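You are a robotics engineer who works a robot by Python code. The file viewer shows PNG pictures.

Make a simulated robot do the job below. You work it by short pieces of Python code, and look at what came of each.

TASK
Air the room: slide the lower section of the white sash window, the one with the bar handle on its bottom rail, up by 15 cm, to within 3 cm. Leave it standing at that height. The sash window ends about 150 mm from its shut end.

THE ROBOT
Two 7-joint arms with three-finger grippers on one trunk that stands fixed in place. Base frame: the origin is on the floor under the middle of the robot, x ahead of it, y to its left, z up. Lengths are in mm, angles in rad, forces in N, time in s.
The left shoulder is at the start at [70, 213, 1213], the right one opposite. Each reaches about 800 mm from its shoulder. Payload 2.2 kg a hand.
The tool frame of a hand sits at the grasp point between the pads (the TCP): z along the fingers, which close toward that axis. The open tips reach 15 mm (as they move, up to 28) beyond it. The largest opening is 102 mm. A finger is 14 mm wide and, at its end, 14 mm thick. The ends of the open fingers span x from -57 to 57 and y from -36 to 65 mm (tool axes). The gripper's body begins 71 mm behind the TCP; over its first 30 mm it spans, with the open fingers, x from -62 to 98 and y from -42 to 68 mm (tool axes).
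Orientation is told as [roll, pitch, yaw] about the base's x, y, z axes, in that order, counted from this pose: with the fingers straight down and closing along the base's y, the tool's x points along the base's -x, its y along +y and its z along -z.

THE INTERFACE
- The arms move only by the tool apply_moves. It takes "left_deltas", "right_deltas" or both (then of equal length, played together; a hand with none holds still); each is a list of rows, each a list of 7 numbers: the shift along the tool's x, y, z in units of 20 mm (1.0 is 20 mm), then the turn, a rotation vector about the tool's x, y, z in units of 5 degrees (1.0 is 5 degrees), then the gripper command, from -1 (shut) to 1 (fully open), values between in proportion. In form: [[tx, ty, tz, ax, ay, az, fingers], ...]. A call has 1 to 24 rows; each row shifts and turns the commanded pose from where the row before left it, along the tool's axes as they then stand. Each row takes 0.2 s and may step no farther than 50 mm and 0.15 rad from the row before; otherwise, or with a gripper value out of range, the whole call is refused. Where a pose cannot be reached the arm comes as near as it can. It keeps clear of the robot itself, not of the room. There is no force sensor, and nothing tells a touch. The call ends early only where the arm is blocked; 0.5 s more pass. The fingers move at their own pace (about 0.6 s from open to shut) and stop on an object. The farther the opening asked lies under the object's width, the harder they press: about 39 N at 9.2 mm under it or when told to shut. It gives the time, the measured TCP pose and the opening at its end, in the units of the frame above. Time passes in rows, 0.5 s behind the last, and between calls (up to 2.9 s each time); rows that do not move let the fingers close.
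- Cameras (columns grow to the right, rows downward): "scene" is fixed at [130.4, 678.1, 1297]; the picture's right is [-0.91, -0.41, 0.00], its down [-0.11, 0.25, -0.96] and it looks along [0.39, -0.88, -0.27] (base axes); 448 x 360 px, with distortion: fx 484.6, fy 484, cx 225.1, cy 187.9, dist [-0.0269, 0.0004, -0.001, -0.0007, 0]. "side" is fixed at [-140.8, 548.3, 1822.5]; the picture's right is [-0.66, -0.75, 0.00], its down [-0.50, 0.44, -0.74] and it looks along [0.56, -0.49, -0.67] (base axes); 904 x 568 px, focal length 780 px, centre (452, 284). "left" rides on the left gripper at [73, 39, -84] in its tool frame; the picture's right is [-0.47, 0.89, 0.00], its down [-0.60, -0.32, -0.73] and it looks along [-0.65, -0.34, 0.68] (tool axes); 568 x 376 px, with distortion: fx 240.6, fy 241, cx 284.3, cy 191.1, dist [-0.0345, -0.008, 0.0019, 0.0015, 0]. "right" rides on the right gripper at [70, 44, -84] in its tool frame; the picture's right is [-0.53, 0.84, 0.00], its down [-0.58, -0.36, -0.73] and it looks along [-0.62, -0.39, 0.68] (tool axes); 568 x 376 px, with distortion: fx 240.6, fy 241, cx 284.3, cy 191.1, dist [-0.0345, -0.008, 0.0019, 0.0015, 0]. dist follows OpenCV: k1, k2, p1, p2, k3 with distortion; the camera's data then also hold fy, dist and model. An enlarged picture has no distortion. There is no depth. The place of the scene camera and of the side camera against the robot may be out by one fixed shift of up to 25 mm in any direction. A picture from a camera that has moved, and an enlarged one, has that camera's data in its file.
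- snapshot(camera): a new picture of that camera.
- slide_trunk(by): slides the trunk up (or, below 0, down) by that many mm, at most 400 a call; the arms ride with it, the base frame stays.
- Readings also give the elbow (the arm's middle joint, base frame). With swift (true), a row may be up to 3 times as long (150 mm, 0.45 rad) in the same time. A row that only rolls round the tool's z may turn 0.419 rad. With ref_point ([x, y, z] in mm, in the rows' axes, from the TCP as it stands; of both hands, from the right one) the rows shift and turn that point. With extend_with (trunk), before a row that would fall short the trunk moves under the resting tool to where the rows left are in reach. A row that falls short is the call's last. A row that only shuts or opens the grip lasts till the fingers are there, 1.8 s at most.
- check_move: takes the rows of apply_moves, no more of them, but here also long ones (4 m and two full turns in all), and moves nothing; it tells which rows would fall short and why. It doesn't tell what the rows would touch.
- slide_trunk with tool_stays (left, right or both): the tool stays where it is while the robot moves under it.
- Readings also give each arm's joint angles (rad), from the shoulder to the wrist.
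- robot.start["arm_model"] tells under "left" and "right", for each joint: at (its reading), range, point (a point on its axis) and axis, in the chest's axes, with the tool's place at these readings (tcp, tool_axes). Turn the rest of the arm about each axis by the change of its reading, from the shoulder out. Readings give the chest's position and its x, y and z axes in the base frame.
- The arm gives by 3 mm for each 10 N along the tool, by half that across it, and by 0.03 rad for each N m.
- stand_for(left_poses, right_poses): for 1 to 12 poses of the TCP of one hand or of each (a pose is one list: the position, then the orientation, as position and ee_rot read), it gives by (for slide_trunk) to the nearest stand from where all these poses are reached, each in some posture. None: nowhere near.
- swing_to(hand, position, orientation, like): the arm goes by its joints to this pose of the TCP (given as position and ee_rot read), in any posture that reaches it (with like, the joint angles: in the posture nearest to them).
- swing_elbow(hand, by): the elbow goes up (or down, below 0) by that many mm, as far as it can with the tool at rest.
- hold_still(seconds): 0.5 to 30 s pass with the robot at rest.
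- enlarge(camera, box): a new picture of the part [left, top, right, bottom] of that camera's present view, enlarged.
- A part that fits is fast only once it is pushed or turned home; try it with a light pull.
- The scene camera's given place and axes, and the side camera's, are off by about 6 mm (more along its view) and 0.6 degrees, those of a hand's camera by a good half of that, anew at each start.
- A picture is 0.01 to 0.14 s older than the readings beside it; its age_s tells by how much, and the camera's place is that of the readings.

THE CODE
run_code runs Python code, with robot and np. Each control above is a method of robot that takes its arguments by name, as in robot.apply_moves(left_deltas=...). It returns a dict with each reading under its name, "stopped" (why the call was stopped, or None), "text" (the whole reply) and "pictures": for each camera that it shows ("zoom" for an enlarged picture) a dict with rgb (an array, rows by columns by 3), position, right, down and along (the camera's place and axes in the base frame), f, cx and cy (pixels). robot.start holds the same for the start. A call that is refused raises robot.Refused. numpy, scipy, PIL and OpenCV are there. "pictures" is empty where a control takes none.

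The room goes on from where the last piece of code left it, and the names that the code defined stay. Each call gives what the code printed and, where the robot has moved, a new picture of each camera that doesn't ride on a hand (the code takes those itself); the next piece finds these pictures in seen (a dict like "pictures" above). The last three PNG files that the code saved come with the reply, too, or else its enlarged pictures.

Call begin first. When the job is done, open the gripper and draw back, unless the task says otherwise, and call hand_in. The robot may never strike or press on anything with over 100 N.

Request:
begin()

```text
The code runs in /workdir/runs/start0.
time_s: 0.0
left_position: [410.9, 300.7, 1246.3]
left_ee_rot: [0.0, -0.001, 0.001]
left_grip_width: 99.9
left_joint angles: [-0.314, 2.342, 0.637, 1.681, 2.316, -1.653, 0.515]
left_elbow: [161.8, 418.7, 1417.9]
right_position: [470.3, -79.7, 1193.8]
right_ee_rot: [0.001, 0.001, -0.001]
right_grip_width: 99.7
right_joint angles: [1.915, 0.412, -1.412, 1.494, -1.265, 1.881, -1.986]
right_elbow: [341.8, -306.1, 1315.3]
trunk travel left (down, up): [-750.0, 190.0]
chest position: [-0.0, -0.2, 1213.1]
chest axes: [[1.0, 0.0, 0.0], [0.0, 1.0, 0.0], [0.0, 0.0, 1.0]]
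at 0 s; pictures: scene, side
```

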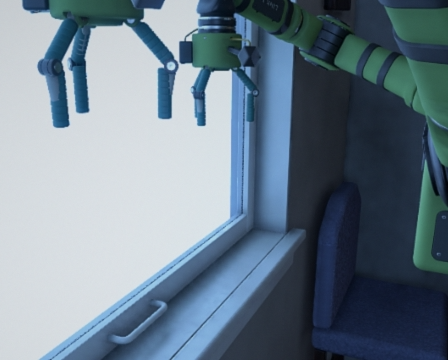

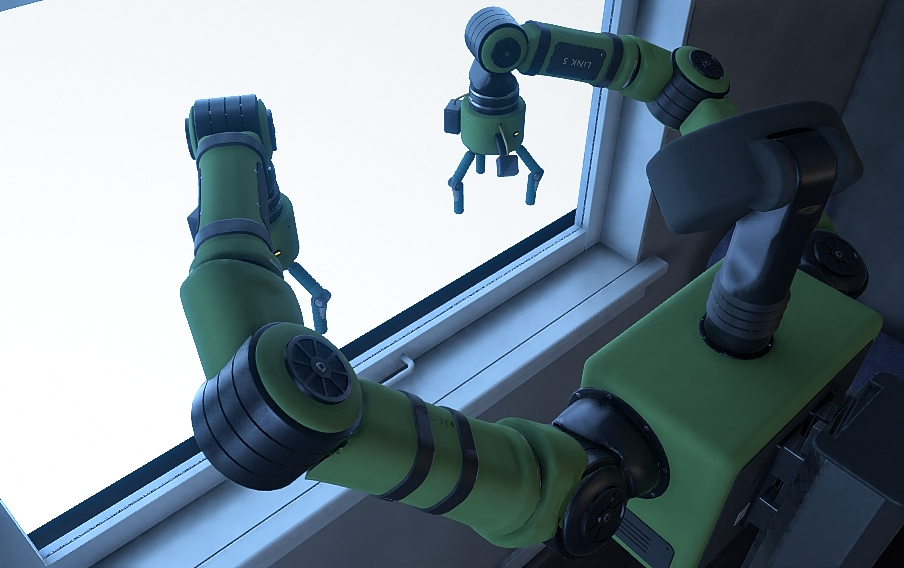

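```python
from PIL import Image
import json
print({k:(v if k not in('pictures','text') else '..') for k,v in robot.start.items()})
def save(p,name,scale=1):
    im=Image.fromarray(np.asarray(p['rgb']).astype(np.uint8))
    if scale!=1: im=im.resize((int(im.width*scale),int(im.height*scale)),Image.LANCZOS)
    im.save(name)
P={}
for c in ['left','right']:
    r=robot.snapshot(camera=c); P[c]=r['pictures'][c]
    print(c,{k:v for k,v in P[c].items() if k!='rgb'})
    save(P[c],c+'.png',1.5)
r=robot.enlarge(camera='scene',box=[80,260,200,360]); P['z1']=r['pictures']['zoom']; save(P['z1'],'z1.png')
print({k:v for k,v in P['z1'].items() if k!='rgb'})
```

```text
{'stopped': None, 'text': '..', 'time_s': 0.0, 'left_position': [410.9, 300.7, 1246.3], 'left_ee_rot': [0.0, -0.001, 0.001], 'left_grip_width': 99.9, 'left_joint angles': [-0.314, 2.342, 0.637, 1.681, 2.316, -1.653, 0.515], 'left_elbow': [161.8, 418.7, 1417.9], 'right_position': [470.3, -79.7, 1193.8], 'right_ee_rot': [0.001, 0.001, -0.001], 'right_grip_width': 99.7, 'right_joint angles': [1.915, 0.412, -1.412, 1.494, -1.265, 1.881, -1.986], 'right_elbow': [341.8, -306.1, 1315.3], 'trunk travel left (down, up)': [-750.0, 190.0], 'chest position': [-0.0, -0.2, 1213.1], 'chest axes': [[1.0, 0.0, 0.0], [0.0, 1.0, 0.0], [0.0, 0.0, 1.0]], 'pictures': '..', 'arm_model': {'left': {'at': [-0.31398, 2.34136, 0.63635, 1.68093, 2.3157, -1.6537, 0.51557], 'range': [[-1.15192, 2.96706], [-0.40143, 2.56563], [-2.56563, 2.56563], [0.03491, 2.51327], [-2.86234, 2.86234], [-2.00713, 2.00713], [-3.00197, 3.00197]], 'point': [[70.0, 146.2, 0.0], [70.0, 213.3, 0.0], [89.5, 278.2, 59.9], [160.7, 417.8, 204.3], [246.9, 393.3, 231.2], [411.2, 300.5, 246.9], [411.2, 300.5, 191.9]], 'axis': [[0.0, -1.0, 0.0], [0.9511, 0.0, -0.3089], [-0.2151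, -0.7175, -0.6625], [0.3869, 0.5603, -0.7324], [-0.8676, 0.4903, -0.0833], [-0.4919, -0.8706, -0.0003], [-0.0006, 0.0, 1.0]], 'slides': [False, False, False, False, False, False, False], 'tcp': [411.3, 300.5, 33.4], 'tool_axes': [[-1.0, -0.0013, -0.0006], [-0.0013, 1.0, 0.0], [0.0006, 0.0, -1.0]]}, 'right': {'at': [1.91445, 0.41242, -1.41197, 1.49383, -1.26536, 1.88077, -1.98601], 'range': [[-1.15192, 2.96706], [-0.40143, 2.56563], [-2.56563, 2.56563], [0.03491, 2.51327], [-2.86234, 2.86234], [-2.00713, 2.00713], [-3.00197, 3.00197]], 'point': [[70.0, -146.2, 0.0], [70.0, -213.3, 0.0], [148.1, -249.6, 27.9], [339.3, -308.2, 101.2], [397.6, -244.1, 136.6], [470.5, -79.1, 194.4], [470.4, -79.1, 139.4]], 'axis': [[0.0, -1.0, 0.0], [0.3369, 0.0, -0.9416], [0.8626, -0.4008, 0.3086], [-0.3923, -0.1449, 0.9083], [0.3847, 0.8711, 0.3052], [-0.9148, 0.4039, 0.0004], [-0.0003, 0.0003, -1.0]], 'slides': [False, False, False, False, False, False, False], 'tcp': [470.4, -79.1, -19.1], 'tool_axes': [[-1.0, 0.0005, 0.0003], [0.0005, 1.0, 0.0003], [-0.0003, 0.0003, -1.0]]}}}
left {'position': array([ 338. ,  339. , 1330.5]), 'right': array([0.4643, 0.8856, 0.0018]), 'down': array([ 0.604 , -0.3182,  0.7307]), 'along': array([ 0.6478, -0.3382, -0.6826]), 'f': 240.6, 'cx': 284.3, 'cy': 191.1, 'fy': 241.0, 'dist': array([-0.0345, -0.008 ,  0.0019,  0.0015,  0.    ]), 'model': 'radial', 'age_s': 0.118}
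right {'position': array([ 400.6,  -35.8, 1279.2]), 'right': array([0.5345, 0.8451, 0.    ]), 'down': array([ 0.5764, -0.3646,  0.7313]), 'along': array([ 0.6181, -0.3909, -0.6821]), 'f': 240.6, 'cx': 284.3, 'cy': 191.1, 'fy': 241.0, 'dist': array([-0.0345, -0.008 ,  0.0019,  0.0015,  0.    ]), 'model': 'radial', 'age_s': 0.105}
{'position': array([ 130.4,  678.1, 1297. ]), 'right': array([-0.9123, -0.4095,  0.    ]), 'down': array([-0.1122,  0.25  , -0.9617]), 'along': array([ 0.3938, -0.8774, -0.2741]), 'f': 1716.2, 'cx': 526.7, 'cy': -256.1, 'age_s': 0.109}
at 0 s; pictures: left.png, right.png, z1.png
```

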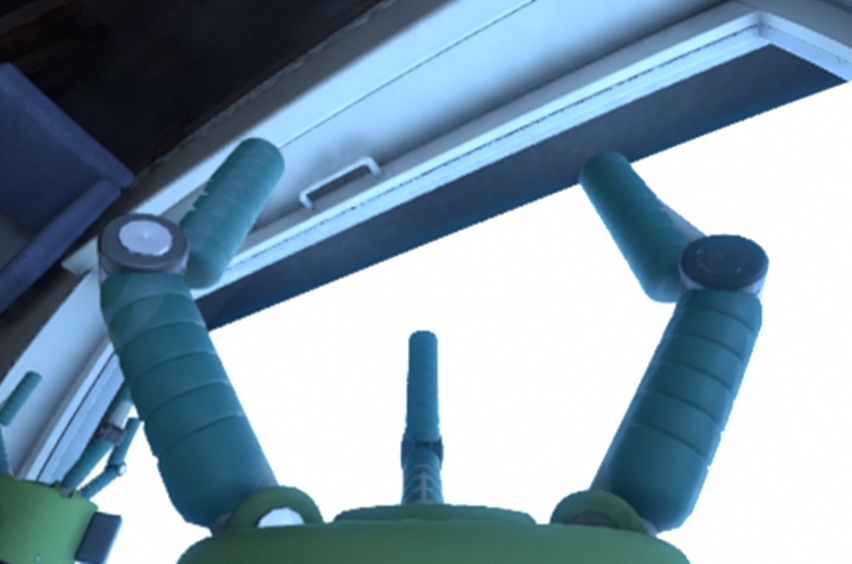

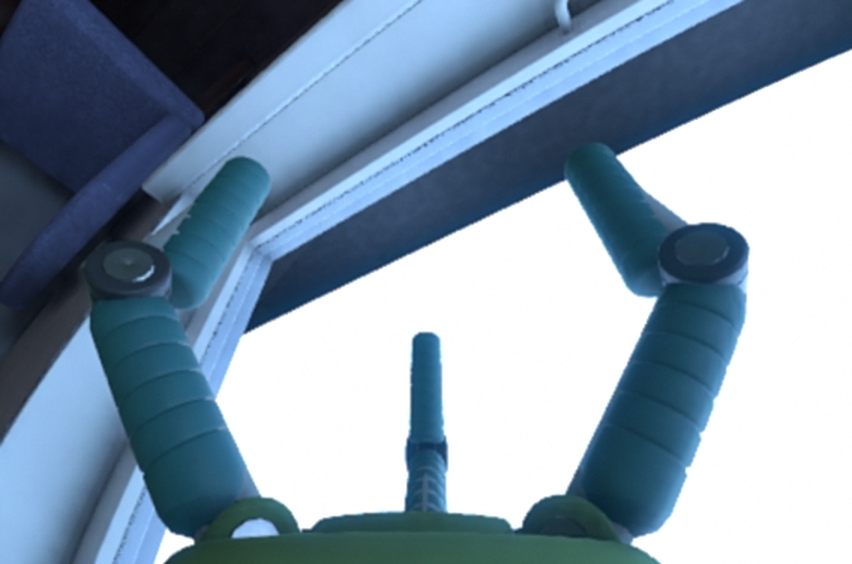

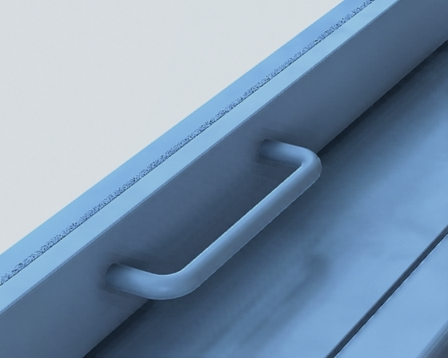

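```python
r=robot.enlarge(camera='side',box=[340,320,460,410]); P['z2']=r['pictures']['zoom']; save(P['z2'],'z2.png')
r=robot.enlarge(camera='left',box=[180,85,280,160]); P['z3']=r['pictures']['zoom']; save(P['z3'],'z3.png')
r=robot.enlarge(camera='right',box=[330,0,430,70]); P['z4']=r['pictures']['zoom']; save(P['z4'],'z4.png')
for k in ['z2','z3','z4']: print(P[k]['rgb'].shape,{k:v for k,v in P[k].items() if k!='rgb'})
S0=robot.start['pictures']
```

```text
(568, 904, 3) {'position': array([-140.8,  548.3, 1822.5]), 'right': array([-0.6614, -0.75  ,  0.    ]), 'down': array([-0.5042,  0.4446, -0.7403]), 'along': array([ 0.5552, -0.4897, -0.6722]), 'f': 4924.5, 'cx': 780.2, 'cy': -227.2, 'age_s': 0.119}
(377, 568, 3) {'position': array([ 338. ,  339. , 1330.5]), 'right': array([0.4643, 0.8856, 0.0018]), 'down': array([ 0.604 , -0.3182,  0.7307]), 'along': array([ 0.6478, -0.3382, -0.6826]), 'f': 1176.9, 'cx': 554.3, 'cy': 528.3, 'age_s': 0.118}
(377, 568, 3) {'position': array([ 400.6,  -35.8, 1279.2]), 'right': array([0.5345, 0.8451, 0.    ]), 'down': array([ 0.5764, -0.3646,  0.7313]), 'along': array([ 0.6181, -0.3909, -0.6821]), 'f': 1151.2, 'cx': -192.0, 'cy': 962.5, 'age_s': 0.105}
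at 0 s; pictures: z2.png, z3.png, z4.png
```

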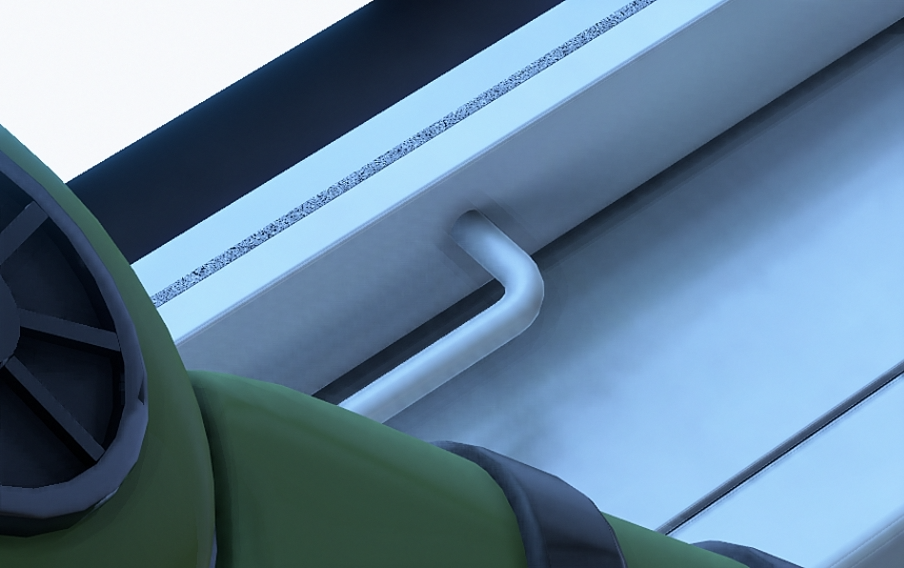

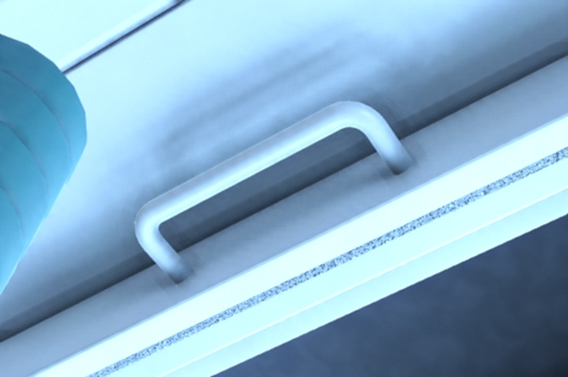

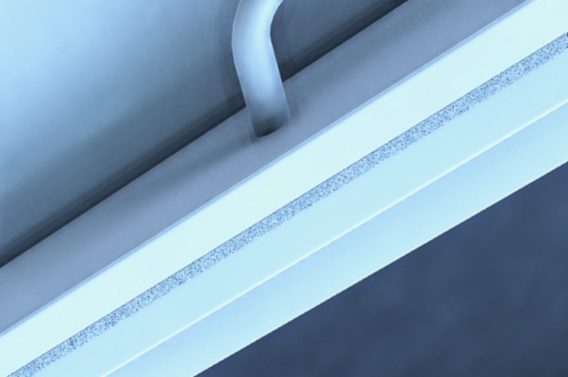

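```python
import cv2
def ray(p,u,v):
    if 'dist' in p and p.get('dist') is not None:
        K=np.array([[p['f'],0,p['cx']],[0,p.get('fy',p['f']),p['cy']],[0,0,1.]])
        x,y=cv2.undistortPoints(np.array([[[u,v]]],float),K,np.array(p['dist'],float))[0,0]
    else: x,y=(u-p['cx'])/p['f'],(v-p['cy'])/p['f']
    d=np.array(p['along'])+x*np.array(p['right'])+y*np.array(p['down'])
    return np.array(p['position'],float),d/np.linalg.norm(d)
def tri(obs):
    A=np.zeros((3,3));b=np.zeros(3);R=[ray(*o) for o in obs]
    for o,d in R:
        M=np.eye(3)-np.outer(d,d);A+=M;b+=M@o
    X=np.linalg.solve(A,b)
    return X.round(1),[round(float(np.linalg.norm(np.cross(X-o,d))),1) for o,d in R]
def proj(p,X):
    v=np.array(X,float)-p['position'];c=np.array([v@p['right'],v@p['down'],v@p['along']])
    if p.get('dist') is not None:
        K=np.array([[p['f'],0,p['cx']],[0,p.get('fy',p['f']),p['cy']],[0,0,1.]])
        return cv2.projectPoints(c[None],np.zeros(3),np.zeros(3),K,np.array(p['dist'],float))[0][0,0]
    return np.array([p['cx']+p['f']*c[0]/c[2],p['cy']+p['f']*c[1]/c[2]])
def onplane(p,u,v,ax,val):
    o,d=ray(p,u,v);return (o+d*(val-o[ax])/d[ax]).round(1)
print('foot -y',tri([(P['z1'],268,152),(P['z2'],471,228),(P['z3'],181,272),(P['z4'],269,124)]))
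print('foot -y hands',tri([(P['z3'],181,272),(P['z4'],269,124)]))
print('foot +y',tri([(P['z1'],117,278),(P['z3'],400,163)]))
print('bend -y',tri([(P['z1'],312,163),(P['z2'],524,293),(P['z3'],146,222)]))
print('bend +y',tri([(P['z1'],172,287),(P['z3'],355,113)]))
```

```text
foot -y (array([546.8,  39.8, 876. ]), [7.9, 12.4, 8.9, 9.9])
foot -y hands (array([540.7,  36.5, 867.1]), [0.3, 0.3])
foot +y (array([541.3, 167.1, 881.7]), [7.0, 7.0])
bend -y (array([516.8,  52.1, 887. ]), [6.8, 9.8, 10.8])
bend +y (array([513.9, 164.7, 883.7]), [7.9, 7.9])
at 0 s; pictures: none, as the robot has not moved
```

```python
from scipy.spatial.transform import Rotation as Rot
R0=np.diag([-1.,1,-1])
def Rof(e): return Rot.from_euler('xyz',e).as_matrix()@R0
def Eof(R): return Rot.from_matrix(R@R0.T).as_euler('xyz')
def Rgrasp(a):
    a=np.radians(a);return np.array([[0,1,0],[np.sin(a),0,np.cos(a)],[np.cos(a),0,-np.sin(a)]]).T
for uv in [(30,5),(42,560),(583,232),(605,0)]:
    print(uv,onplane(S0['side'],*uv,0,550))
for a in (20,30,45):
    e=list(Eof(Rgrasp(a)))
    poses=[[400,100,980]+e,[510,100,870]+e,[510,100,1020]+e,[420,100,1060]+e]
    print(a,np.round(e,3),robot.stand_for(left_poses=poses)['text'],'|',robot.stand_for(right_poses=poses)['text'])
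r=robot.enlarge(camera='side',box=[0,0,300,190]); save(r['pictures']['zoom'],'z1.png')
r=robot.enlarge(camera='side',box=[480,0,780,320]); save(r['pictures']['zoom'],'z2.png')
```

```text
(30, 5) [ 550.   394.7 1565. ]
(42, 560) [550.  607.1 931.8]
(583, 232) [ 550.  -384.7  921.9]
(605, 0) [ 550.  -357.5 1365.7]
20 [ 1.222  0.    -1.571] by: 100.0 | by: -100.0
30 [ 1.047  0.    -1.571] by: 100.0 | by: 0.0
45 [ 0.785  0.    -1.571] by: 100.0 | by: 0.0
at 0 s; pictures: scene, side, z1.png, z2.png
```

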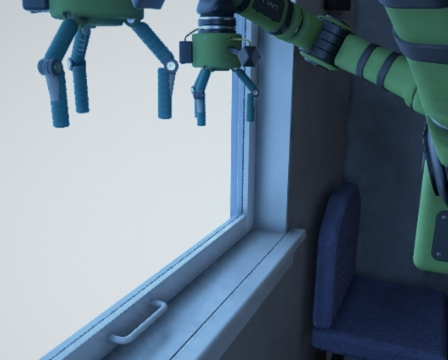

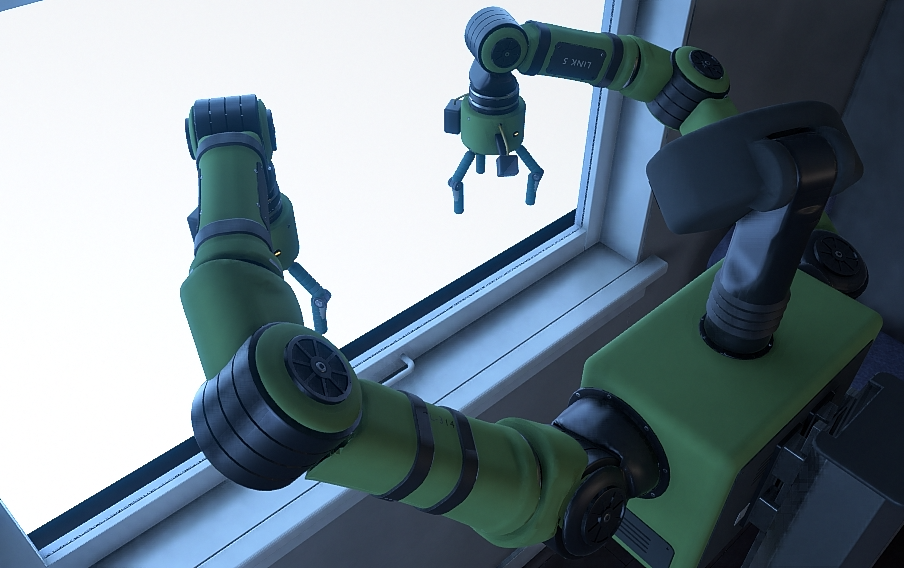

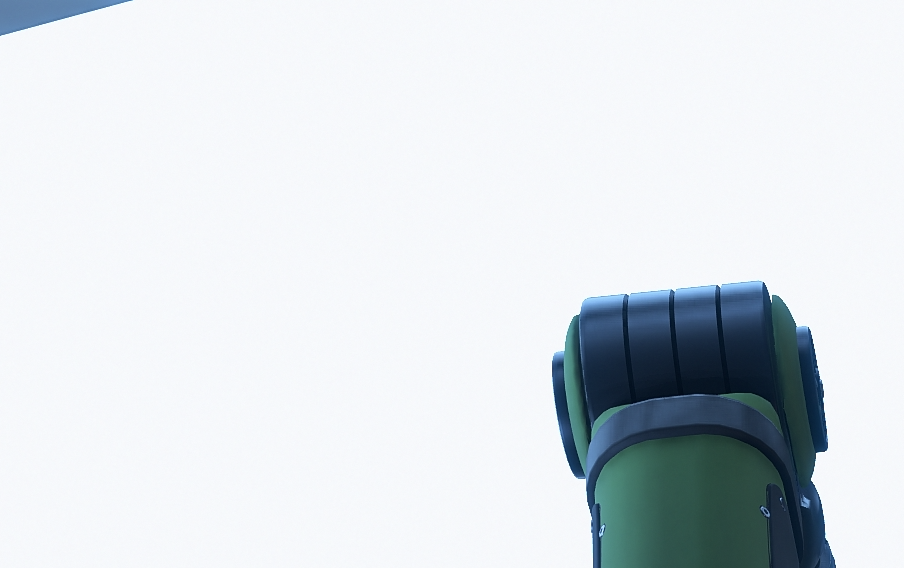

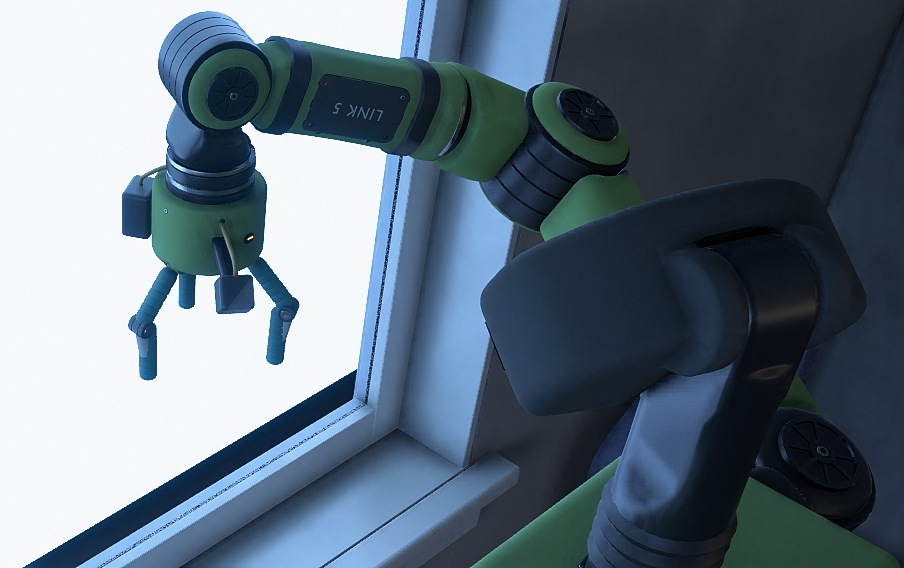

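```python
st={k:v for k,v in robot.start.items()}
def upd(r):
    for k,v in r.items():
        if k.startswith(('left','right','chest','trunk','time')): st[k]=v
    return r
def pose(h): return np.array(st[h+'_position'],float),Rof(st[h+'_ee_rot'])
def mkrows(p,R,wps,g,step=25,ang=0.1):
    rows=[];p=np.array(p,float)
    for (q,Q) in wps:
        q=np.array(q,float)
        rv=Rot.from_matrix(R.T@Q).as_rotvec()
        n=max(1,int(np.ceil(max(np.linalg.norm(q-p)/step,np.linalg.norm(rv)/ang))))
        d=(q-p)/n
        for i in range(n):
            rows.append([float(x) for x in list(R.T@d/20)+list(np.degrees(rv/n)/5)]+[float(g)])
            R=R@Rot.from_rotvec(rv/n).as_matrix()
        p=q
    return rows
for h in ['left','right']:
    p,R=pose(h)
    for a in (30,45):
        rows=mkrows(p,R,[([430,100,960],Rgrasp(a)),([510,100,870],Rgrasp(a)),([510,100,1020],Rgrasp(a))],1,step=45,ang=0.14)
        print(h,a,len(rows),robot.check_move(**{h+'_deltas':rows})['text'])
```

```text
left 30 21 left hand would fall short: row 10, 11, 12, 13, 14, 15, 16, 17 (row 10: joint 2, 4 at its end (1 is at the shoulder); short by 16.0 mm and 0.087 rad; another posture of the arm reaches the last pose; with extend_with the robot looks for a place from which the rows are in reach)
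left 45 20 left hand would fall short: row 12, 13, 14, 15, 16 (row 12: joint 1, 2 at its end (1 is at the shoulder); short by 27.0 mm and 0.122 rad; another posture of the arm reaches the last pose; with extend_with the robot looks for a place from which the rows are in reach)
right 30 21 every row is in reach
right 45 20 every row is in reach
at 0 s; pictures: scene, side
```

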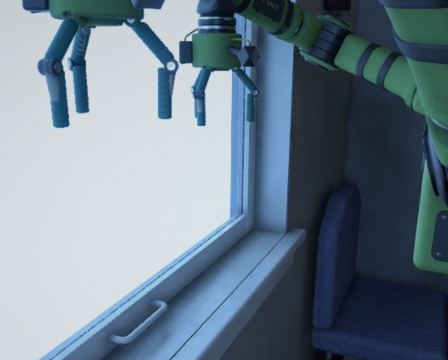

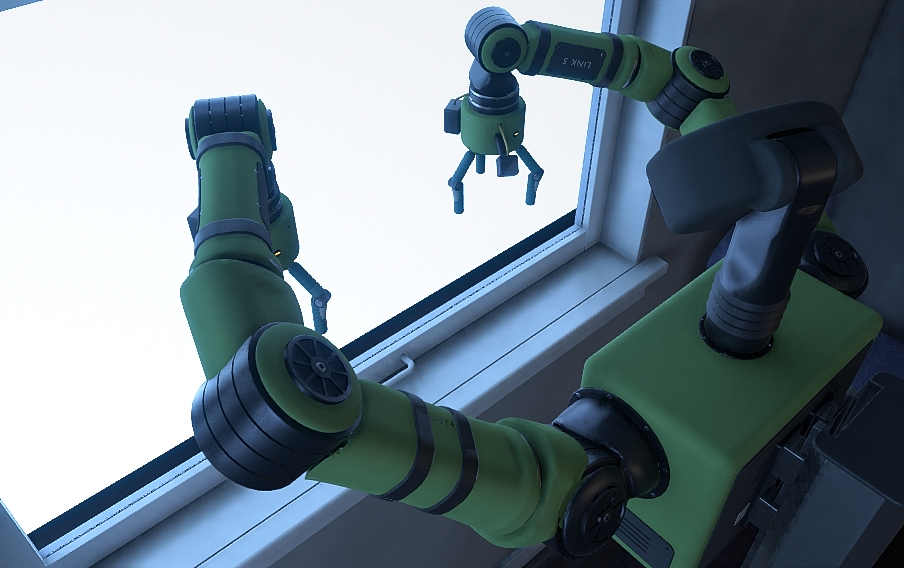

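```python
cmd={h:pose(h) for h in ('left','right')}
cmd['right']=(cmd['right'][0],R0.copy())
def show(h='right'):
    print(h,st[h+'_position'],st[h+'_ee_rot'],'grip',st[h+'_grip_width'],'elbow',st[h+'_elbow'],'q',st[h+'_joint angles'],'chest',st['chest position'])
def go(h,wps,g,step=25,ang=0.1,**kw):
    p,R=cmd[h]
    rows=mkrows(p,R,wps,g,step,ang)
    assert len(rows)<=24,len(rows)
    c=robot.check_move(**{h+'_deltas':rows})['text']
    if 'every row is in reach' not in c:
        print('NOT MOVED',c);return None
    r=upd(robot.apply_moves(**{h+'_deltas':rows},**kw))
    cmd[h]=(np.array(wps[-1][0],float),wps[-1][1])
    print('stopped',r['stopped']);show(h)
    return r
r=go('right',[([425,-70,1180],R0),([420,90,980],Rgrasp(35))],1,step=25,ang=0.1)
print(r['text'])
P['r1']=robot.snapshot(camera='right')['pictures']['right'];save(P['r1'],'r1.png',1.5)
```

```text
stopped None
right [419.8, 93.3, 980.0] [0.959, 0.004, -1.572] grip 99.7 elbow [361.5, -133.9, 1217.4] q [1.63, -0.176, -1.986, 1.97, -2.454, 1.754, 0.689] chest [-0.3, -0.4, 1212.6]
time_s: 4.7
left_position: [410.7, 300.5, 1246.6]
left_ee_rot: [0.0, -0.003, 0.001]
left_grip_width: 99.9
left_joint angles: [-0.312, 2.342, 0.635, 1.679, 2.318, -1.655, 0.515]
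left_elbow: [162.6, 416.5, 1418.3]
right_position: [419.8, 93.3, 980.0]
right_ee_rot: [0.959, 0.004, -1.572]
right_grip_width: 99.7
right_joint angles: [1.63, -0.176, -1.986, 1.97, -2.454, 1.754, 0.689]
right_elbow: [361.5, -133.9, 1217.4]
right joints allow a turn about the tool's z of: [2.618, -1.571]
trunk travel left (down, up): [-750.0, 190.0]
chest position: [-0.3, -0.4, 1212.6]
chest axes: [[1.0, 0.0, 0.0002], [0.0, 1.0, 0.0002], [-0.0002, -0.0002, 1.0]]
at 5 s; pictures: scene, side, r1.png
```

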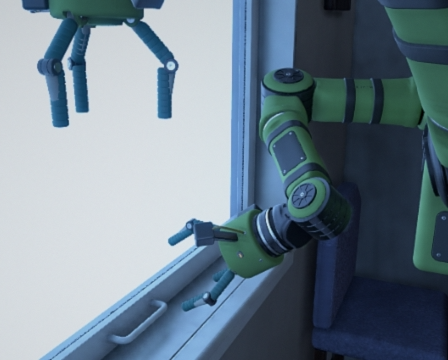

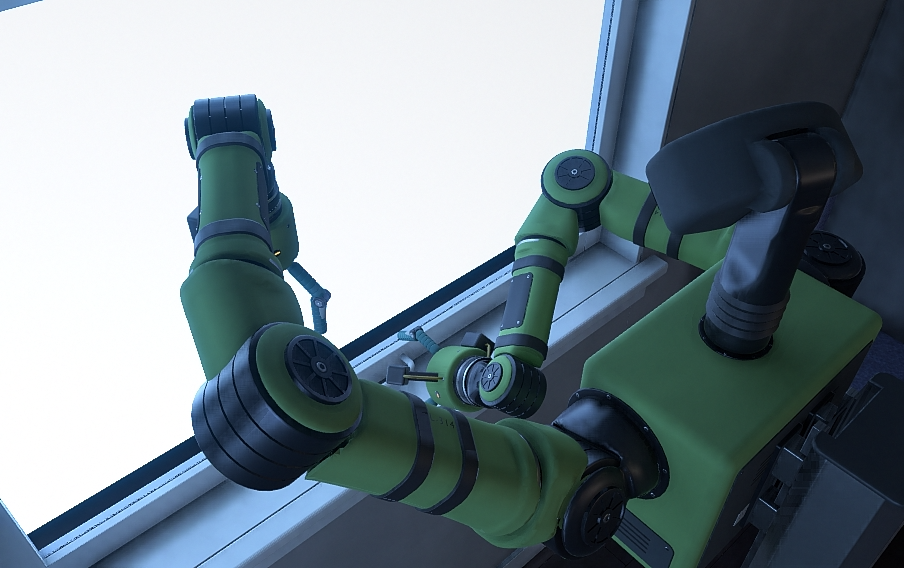

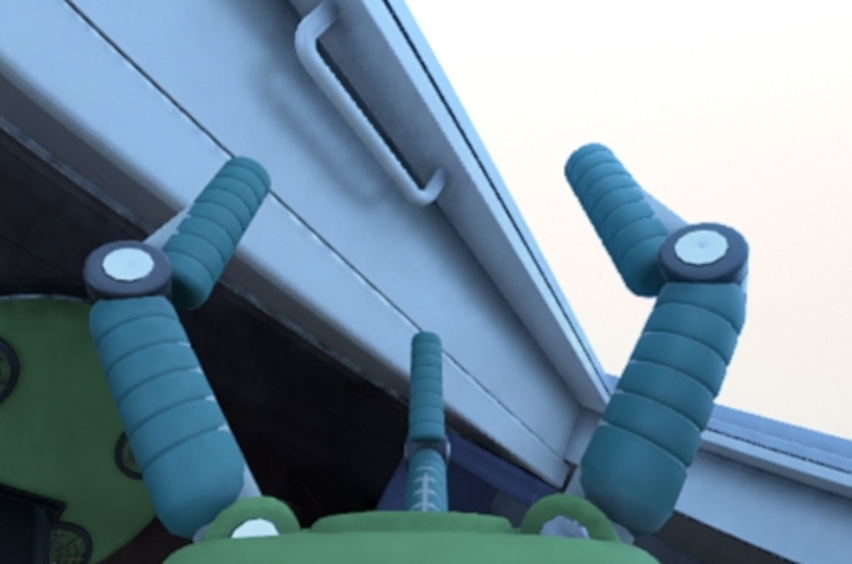

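```python
upd(robot.hold_still(seconds=0.5));show()
P['a']=robot.enlarge(camera='right',box=[130,0,360,150])['pictures']['zoom'];save(P['a'],'a.png',1.5)
r=go('right',[([445,150,940],Rgrasp(35))],1,step=15)
upd(robot.hold_still(seconds=0.5));show()
P['r2']=robot.snapshot(camera='right')['pictures']['right'];save(P['r2'],'r2.png',1.5)
c=proj(P['r2'],[520,100,870]);print(c)
box=[int(c[0]-115),max(0,int(c[1]-90)),int(c[0]+115),max(0,int(c[1]-90))+160]
P['b']=robot.enlarge(camera='right',box=box)['pictures']['zoom'];save(P['b'],'b.png',1.5)
```

```text
right [420.0, 93.3, 979.8] [0.959, 0.002, -1.571] grip 99.7 elbow [363.8, -136.3, 1219.1] q [1.63, -0.176, -1.986, 1.972, -2.454, 1.754, 0.688] chest [-1.0, 0.2, 1213.1]
stopped None
right [445.6, 151.1, 939.0] [0.958, 0.002, -1.573] grip 99.7 elbow [343.3, -87.5, 1186.2] q [1.524, -0.34, -2.044, 1.618, -2.489, 1.616, 0.606] chest [-1.0, 0.3, 1213.1]
right [445.5, 151.3, 938.9] [0.958, 0.003, -1.574] grip 99.7 elbow [343.3, -87.5, 1186.2] q [1.524, -0.34, -2.044, 1.618, -2.491, 1.616, 0.606] chest [-1.0, 0.3, 1213.1]
[301.94838169 143.77956576]
at 7 s; pictures: scene, side, a.png, r2.png, b.png
```

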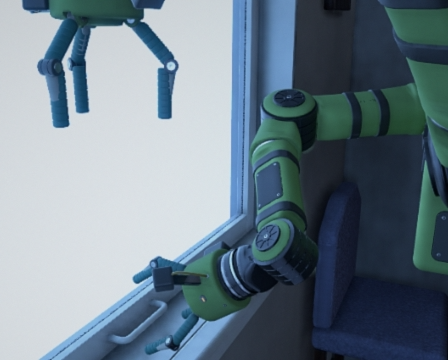

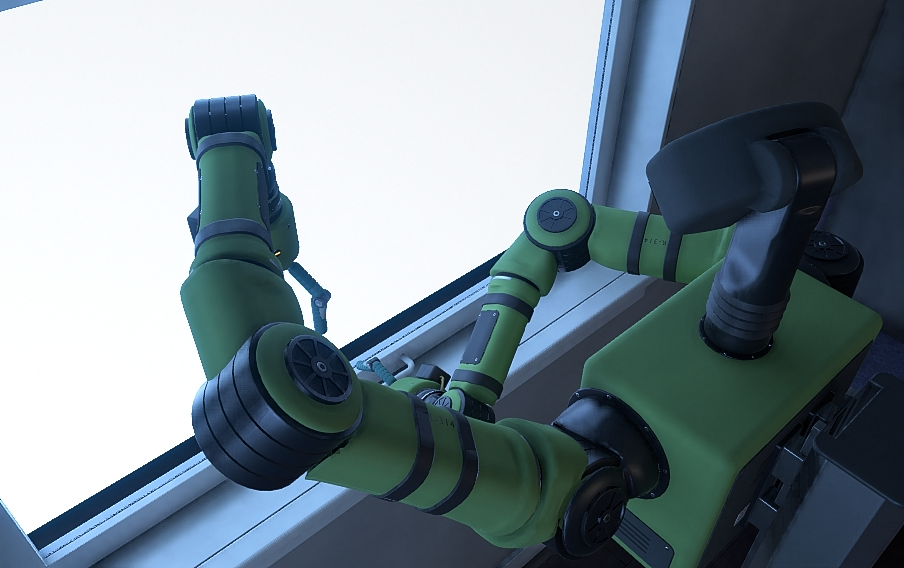

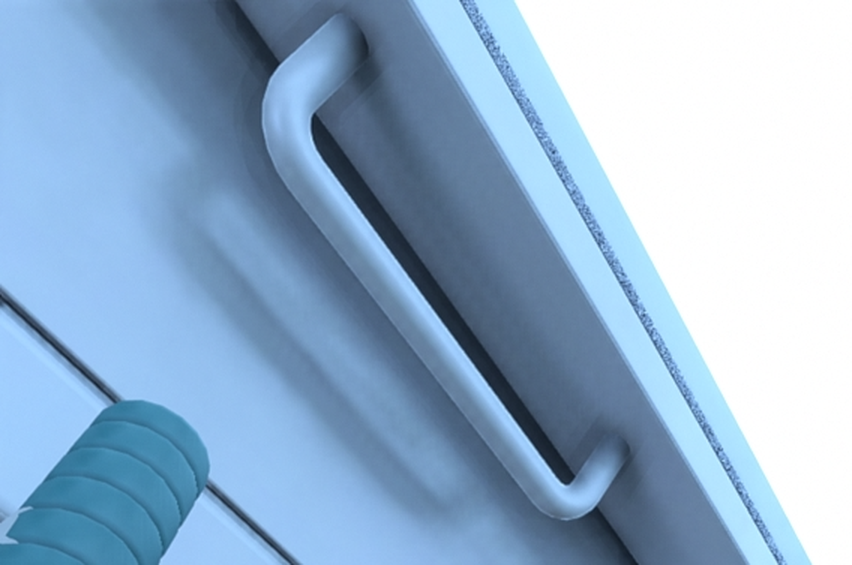

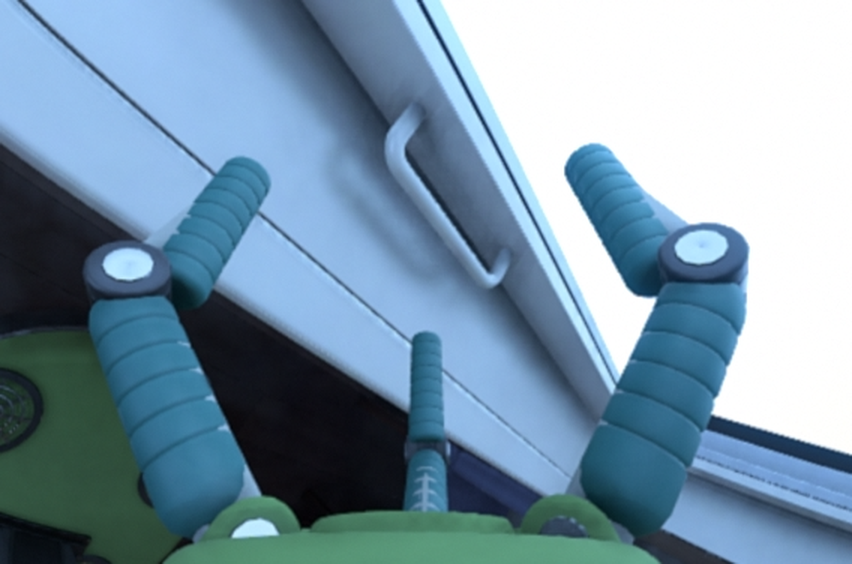

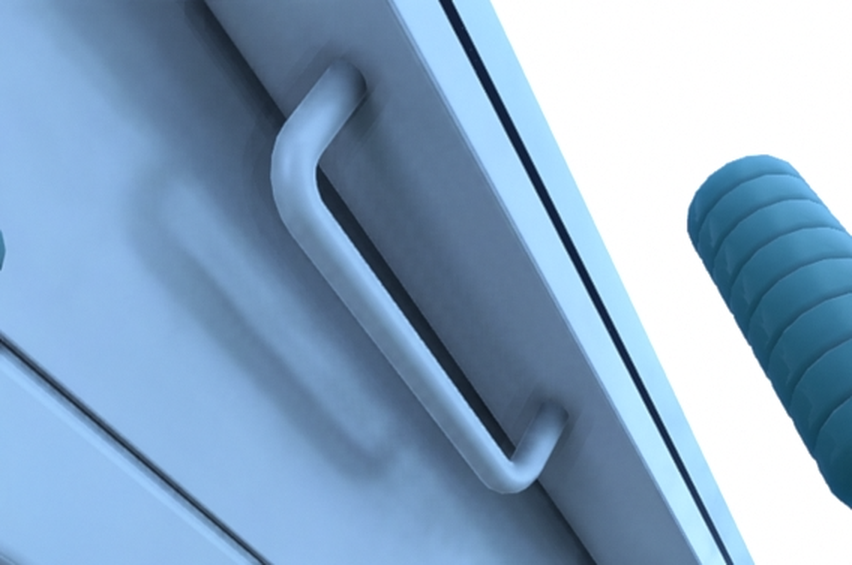

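```python
def o15(p,u,v): return (p,(u+.5)/1.5-.5,(v+.5)/1.5-.5)
a,b=P['a'],P['b']
print('foot+y',tri([o15(a,346,40),o15(b,345,83)]),tri([o15(a,346,40),o15(b,345,83),(P['z3'],400,163)]))
print('foot-y',tri([o15(a,614,449),o15(b,554,416)]),tri([o15(a,614,449),o15(b,554,416),(P['z3'],181,272),(P['z4'],269,124)]))
# lines along y: intersect rays in the xz-plane
def line_y(obs):
    A=[];B=[]
    for o in obs:
        p,d=ray(*o);n=np.array([d[2],-d[0]]);n/=np.linalg.norm(n);A.append(n);B.append(n@p[[0,2]])
    A=np.array(A);B=np.array(B);X=np.linalg.lstsq(A,B,rcond=None)[0];return X.round(1),(A@X-B).round(1)
print('bar',line_y([o15(a,331,206),o15(a,520,460),o15(b,329,250),o15(b,470,441),(P['z3'],200,187),(P['z3'],300,134)]))
print('rail top edge',line_y([o15(a,408,0),o15(a,745,564),o15(b,386,0),o15(b,696,564),(P['z3'],567,113),(P['z3'],20,377),(P['z4'],0,335),(P['z4'],530,0)]))
print('rail bottom edge',line_y([o15(a,236,0),o15(a,637,564),o15(b,206,0),o15(b,595,564),(P['z3'],567,57),(P['z3'],0,343),(P['z4'],0,267),(P['z4'],408,0)]))
print('sill groove',line_y([o15(a,0,293),o15(a,297,564),o15(b,0,340),o15(b,258,564),(P['z3'],66,71),(P['z3'],186,0)]))
```

```text
foot+y (array([536.7, 161.4, 875.6]), [0.6, 0.6]) (array([537.9, 161. , 874.5]), [0.6, 0.8, 0.4])
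foot-y (array([537.1,  41.4, 874.7]), [0.4, 0.4]) (array([540.5,  37.2, 869.7]), [1.6, 1.0, 0.9, 1.3])
bar (array([508.9, 871. ]), array([ 1.1,  0.4, -0.5, -0.9, -0. , -0. ]))
rail top edge (array([541.2, 893.4]), array([ 1.1,  0.5, -0.2, -1.2,  1.1, -1. , -0.2,  0. ]))
rail bottom edge (array([540.2, 846. ]), array([ 0.9, -0. ,  0. , -1.5,  1.8,  0.5, -1.1, -0.6]))
sill groove (array([447.3, 847.8]), array([ 0. ,  0.5, -0.7, -1.7,  0.7,  1.1]))
at 7 s; pictures: none, as the robot has not moved
```

```python
cmd['left']=(np.array([410.9,300.7,1246.3]),R0.copy())
Rl=Rot.from_euler('y',-70,degrees=True).as_matrix()@R0
r=go('left',[([400,340,1480],Rl)],1,step=20,ang=0.08)
if r:
    P['l1']=robot.snapshot(camera='left')['pictures']['left']
    Image.fromarray(P['l1']['rgb']).rotate(180).resize((1136,752)).save('l1.png')
```

```text
stopped None
left [400.8, 339.2, 1480.7] [0.0, -1.223, -0.002] grip 99.9 elbow [47.0, 477.4, 1364.1] q [0.293, 2.026, 0.74, 1.892, 1.759, -1.264, 0.634] chest [-1.2, 0.1, 1213.1]
at 11 s; pictures: scene, side, l1.png
```

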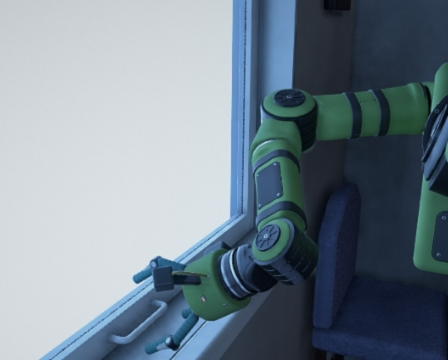

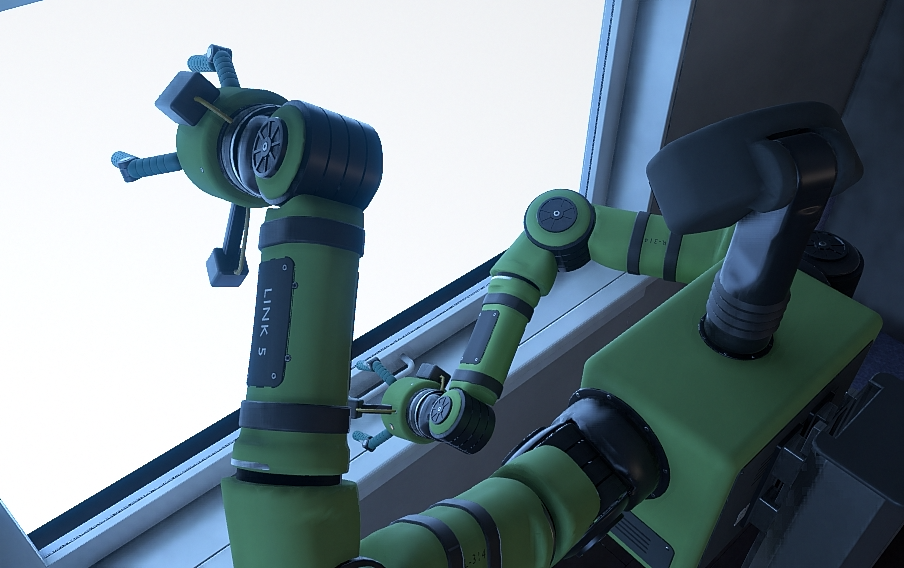

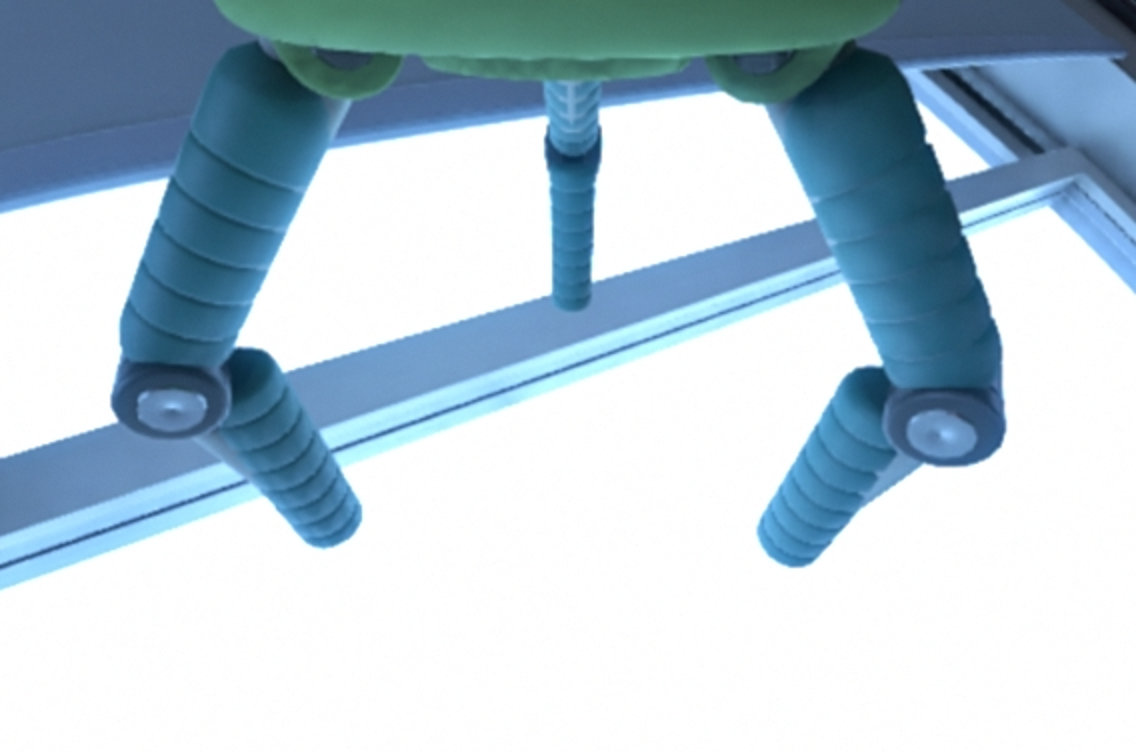

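```python
r=go('left',[([410,320,1246],R0)],1,step=20,ang=0.08)
A=33;RG=Rgrasp(A);BAR=np.array([508.5,100,872.])
def tcp_for(s,yoff=4.3): return BAR-s*RG[:,2]-yoff*RG[:,1]   # bar at tool z=s, tool y=yoff
G=-0.25
p,R=cmd['right']
r=go('right',[(p,R),(p,R),(p,R),(tcp_for(60),RG)],G,step=12)
upd(robot.hold_still(seconds=0.5));show()
print('target',tcp_for(60))
P['r3']=robot.snapshot(camera='right')['pictures']['right'];save(P['r3'],'r3.png',1.5)
P['s1']=robot.enlarge(camera='scene',box=[100,250,240,360])['pictures']['zoom'];save(P['s1'],'s1.png',2)
P['c']=robot.enlarge(camera='right',box=[190,40,390,240])['pictures']['zoom'];save(P['c'],'c.png',2)
```

```text
stopped None
left [411.4, 322.2, 1246.0] [0.003, 0.005, -0.001] grip 99.9 elbow [152.5, 424.8, 1412.6] q [-0.293, 2.316, 0.588, 1.653, 2.297, -1.672, 0.45] chest [0.1, -0.4, 1213.0]
stopped None
right [455.0, 101.8, 902.1] [0.992, 0.004, -1.571] grip 35.7 elbow [351.8, -120.2, 1169.6] q [1.484, -0.236, -2.176, 1.721, -2.615, 1.599, 0.716] chest [0.2, -0.4, 1213.0]
right [455.0, 101.6, 902.0] [0.992, 0.006, -1.572] grip 35.7 elbow [351.8, -120.2, 1169.6] q [1.484, -0.236, -2.175, 1.719, -2.613, 1.599, 0.716] chest [0.1, -0.3, 1213.0]
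target [455.83781807 100.         901.07205866]
at 18 s; pictures: scene, side, r3.png, s1.png, c.png
```

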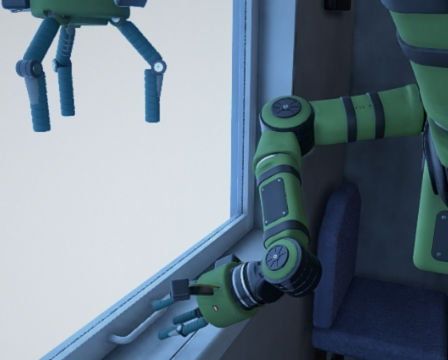

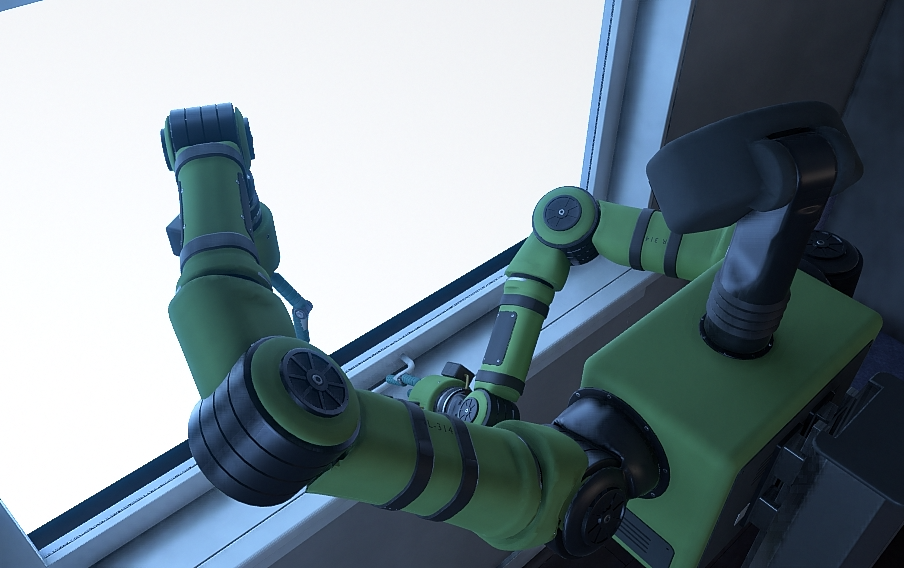

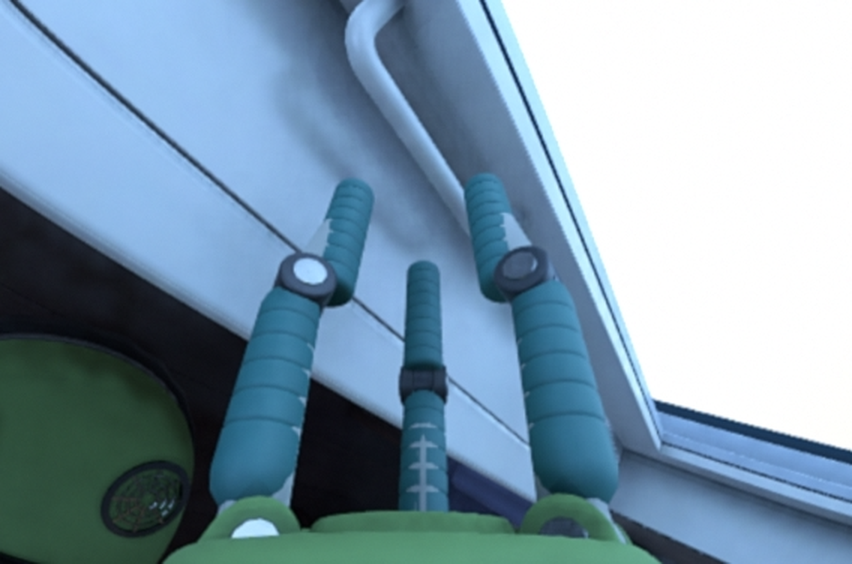

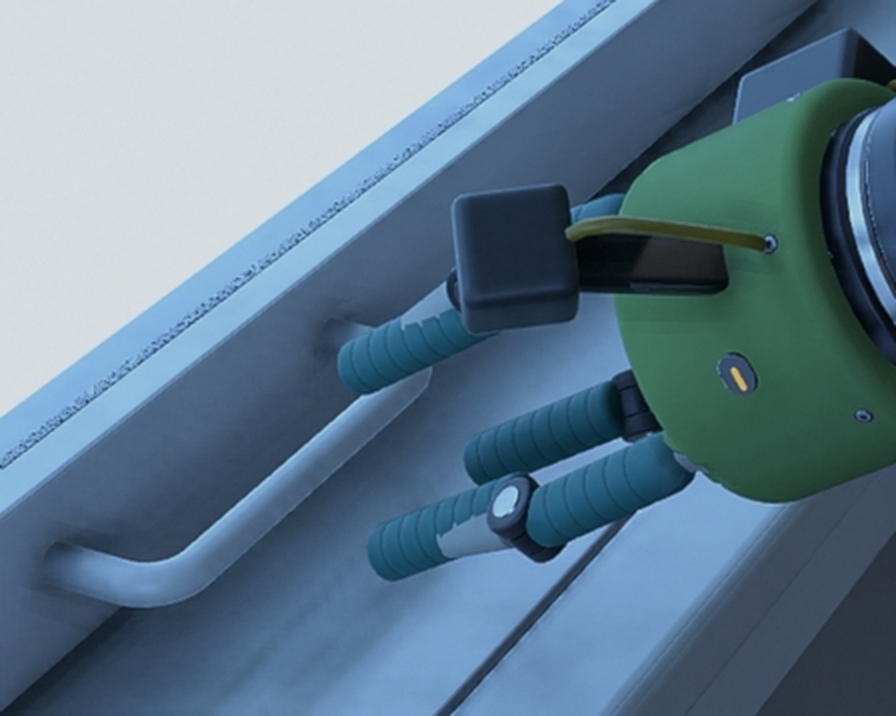

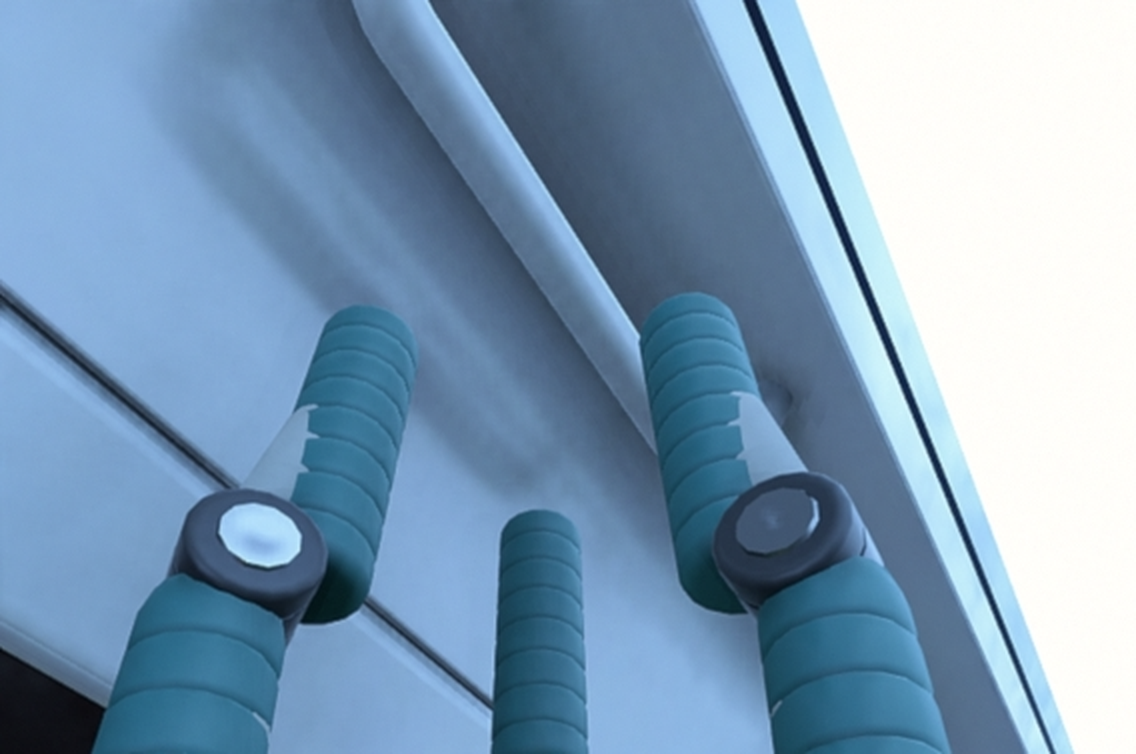

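```python
c=P['c'];p,R=pose('right')
def o2(p,u,v): return (p,(u+.5)/2-.5,(v+.5)/2-.5)
rc=35.7/2+7
for nm,xy in [('top',(0,rc)),('near',(rc*.866,-rc/2)),('far',(-rc*.866,-rc/2))]:
    print(nm,[(z,(proj(c,p+R@np.array([*xy,z]))*2).round()) for z in (20,24,28)])
print('bar',line_y([o15(a,331,206),o15(a,520,460),o15(b,329,250),o15(b,470,441),(P['z3'],200,187),(P['z3'],300,134),o2(c,426,60),o2(c,614,340)]))
# bar diameter from silhouettes
o,d1=ray(*o2(c,452,168));o,d2=ray(*o2(c,535,168))
f=lambda d:np.arctan2(d[2],d[0]);print('diam',abs(f(d1)-f(d2))*np.linalg.norm((BAR-o)[[0,2]]))
print('sill groove',line_y([o15(a,0,293),o15(a,297,564),o15(b,0,340),o15(b,258,564),(P['z3'],66,71),(P['z3'],186,0),o2(c,0,295),o2(c,480,700)]))
print('bar in tool',R.T@(BAR-p))
```

```text
top [(20, array([703., 354.])), (24, array([699., 337.])), (28, array([696., 322.]))]
near [(20, array([388., 364.])), (24, array([392., 347.])), (28, array([395., 332.]))]
far [(20, array([553., 550.])), (24, array([553., 533.])), (28, array([553., 517.]))]
bar (array([508.2, 872.4]), array([ 0.9,  0.1, -0.7, -1.2,  0.1,  0.2,  0.2,  0.4]))
diam 10.885258359155877
sill groove (array([447.5, 846.1]), array([ 0.3,  0.8, -0.5, -1.5,  0.9,  1.3, -0.5, -0.9]))
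bar in tool [-1.71557362  4.16094075 61.19275594]
at 18 s; pictures: none, as the robot has not moved
```

```python
BAR=np.array([508.3,100,872.4])
G=-0.36
r=go('right',[(tcp_for(55,3.2),RG),(tcp_for(29,3.2),RG)],G,step=6)
upd(robot.hold_still(seconds=0.5));show()
def look():
    p,R=pose('right');print('bar in tool',(R.T@(BAR-p)).round(1))
    P['c']=robot.enlarge(camera='right',box=[190,40,390,240])['pictures']['zoom'];save(P['c'],'c.png',1.5)
    P['s1']=robot.enlarge(camera='scene',box=[95,270,215,360])['pictures']['zoom'];save(P['s1'],'s1.png',2)
    q=proj(robot.snapshot(camera='left')['pictures']['left'],BAR)
    P['l']=robot.enlarge(camera='left',box=[int(q[0]-55),max(0,int(q[1]-40)),int(q[0]+55),int(q[1]+35)])['pictures']['zoom'];save(P['l'],'l.png',1.5)
look()
```

```text
stopped None
right [481.3, 102.1, 884.9] [0.993, 0.004, -1.571] grip 30.9 elbow [355.4, -120.2, 1162.2] q [1.457, -0.23, -2.203, 1.609, -2.639, 1.503, 0.682] chest [0.2, -0.2, 1213.0]
right [481.1, 102.2, 884.8] [0.991, 0.005, -1.571] grip 30.9 elbow [355.4, -120.2, 1162.2] q [1.457, -0.23, -2.203, 1.609, -2.639, 1.503, 0.682] chest [0.1, -0.2, 1213.0]
bar in tool [-2.3  4.5 29.5]
at 20 s; pictures: scene, side, c.png, s1.png, l.png
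```

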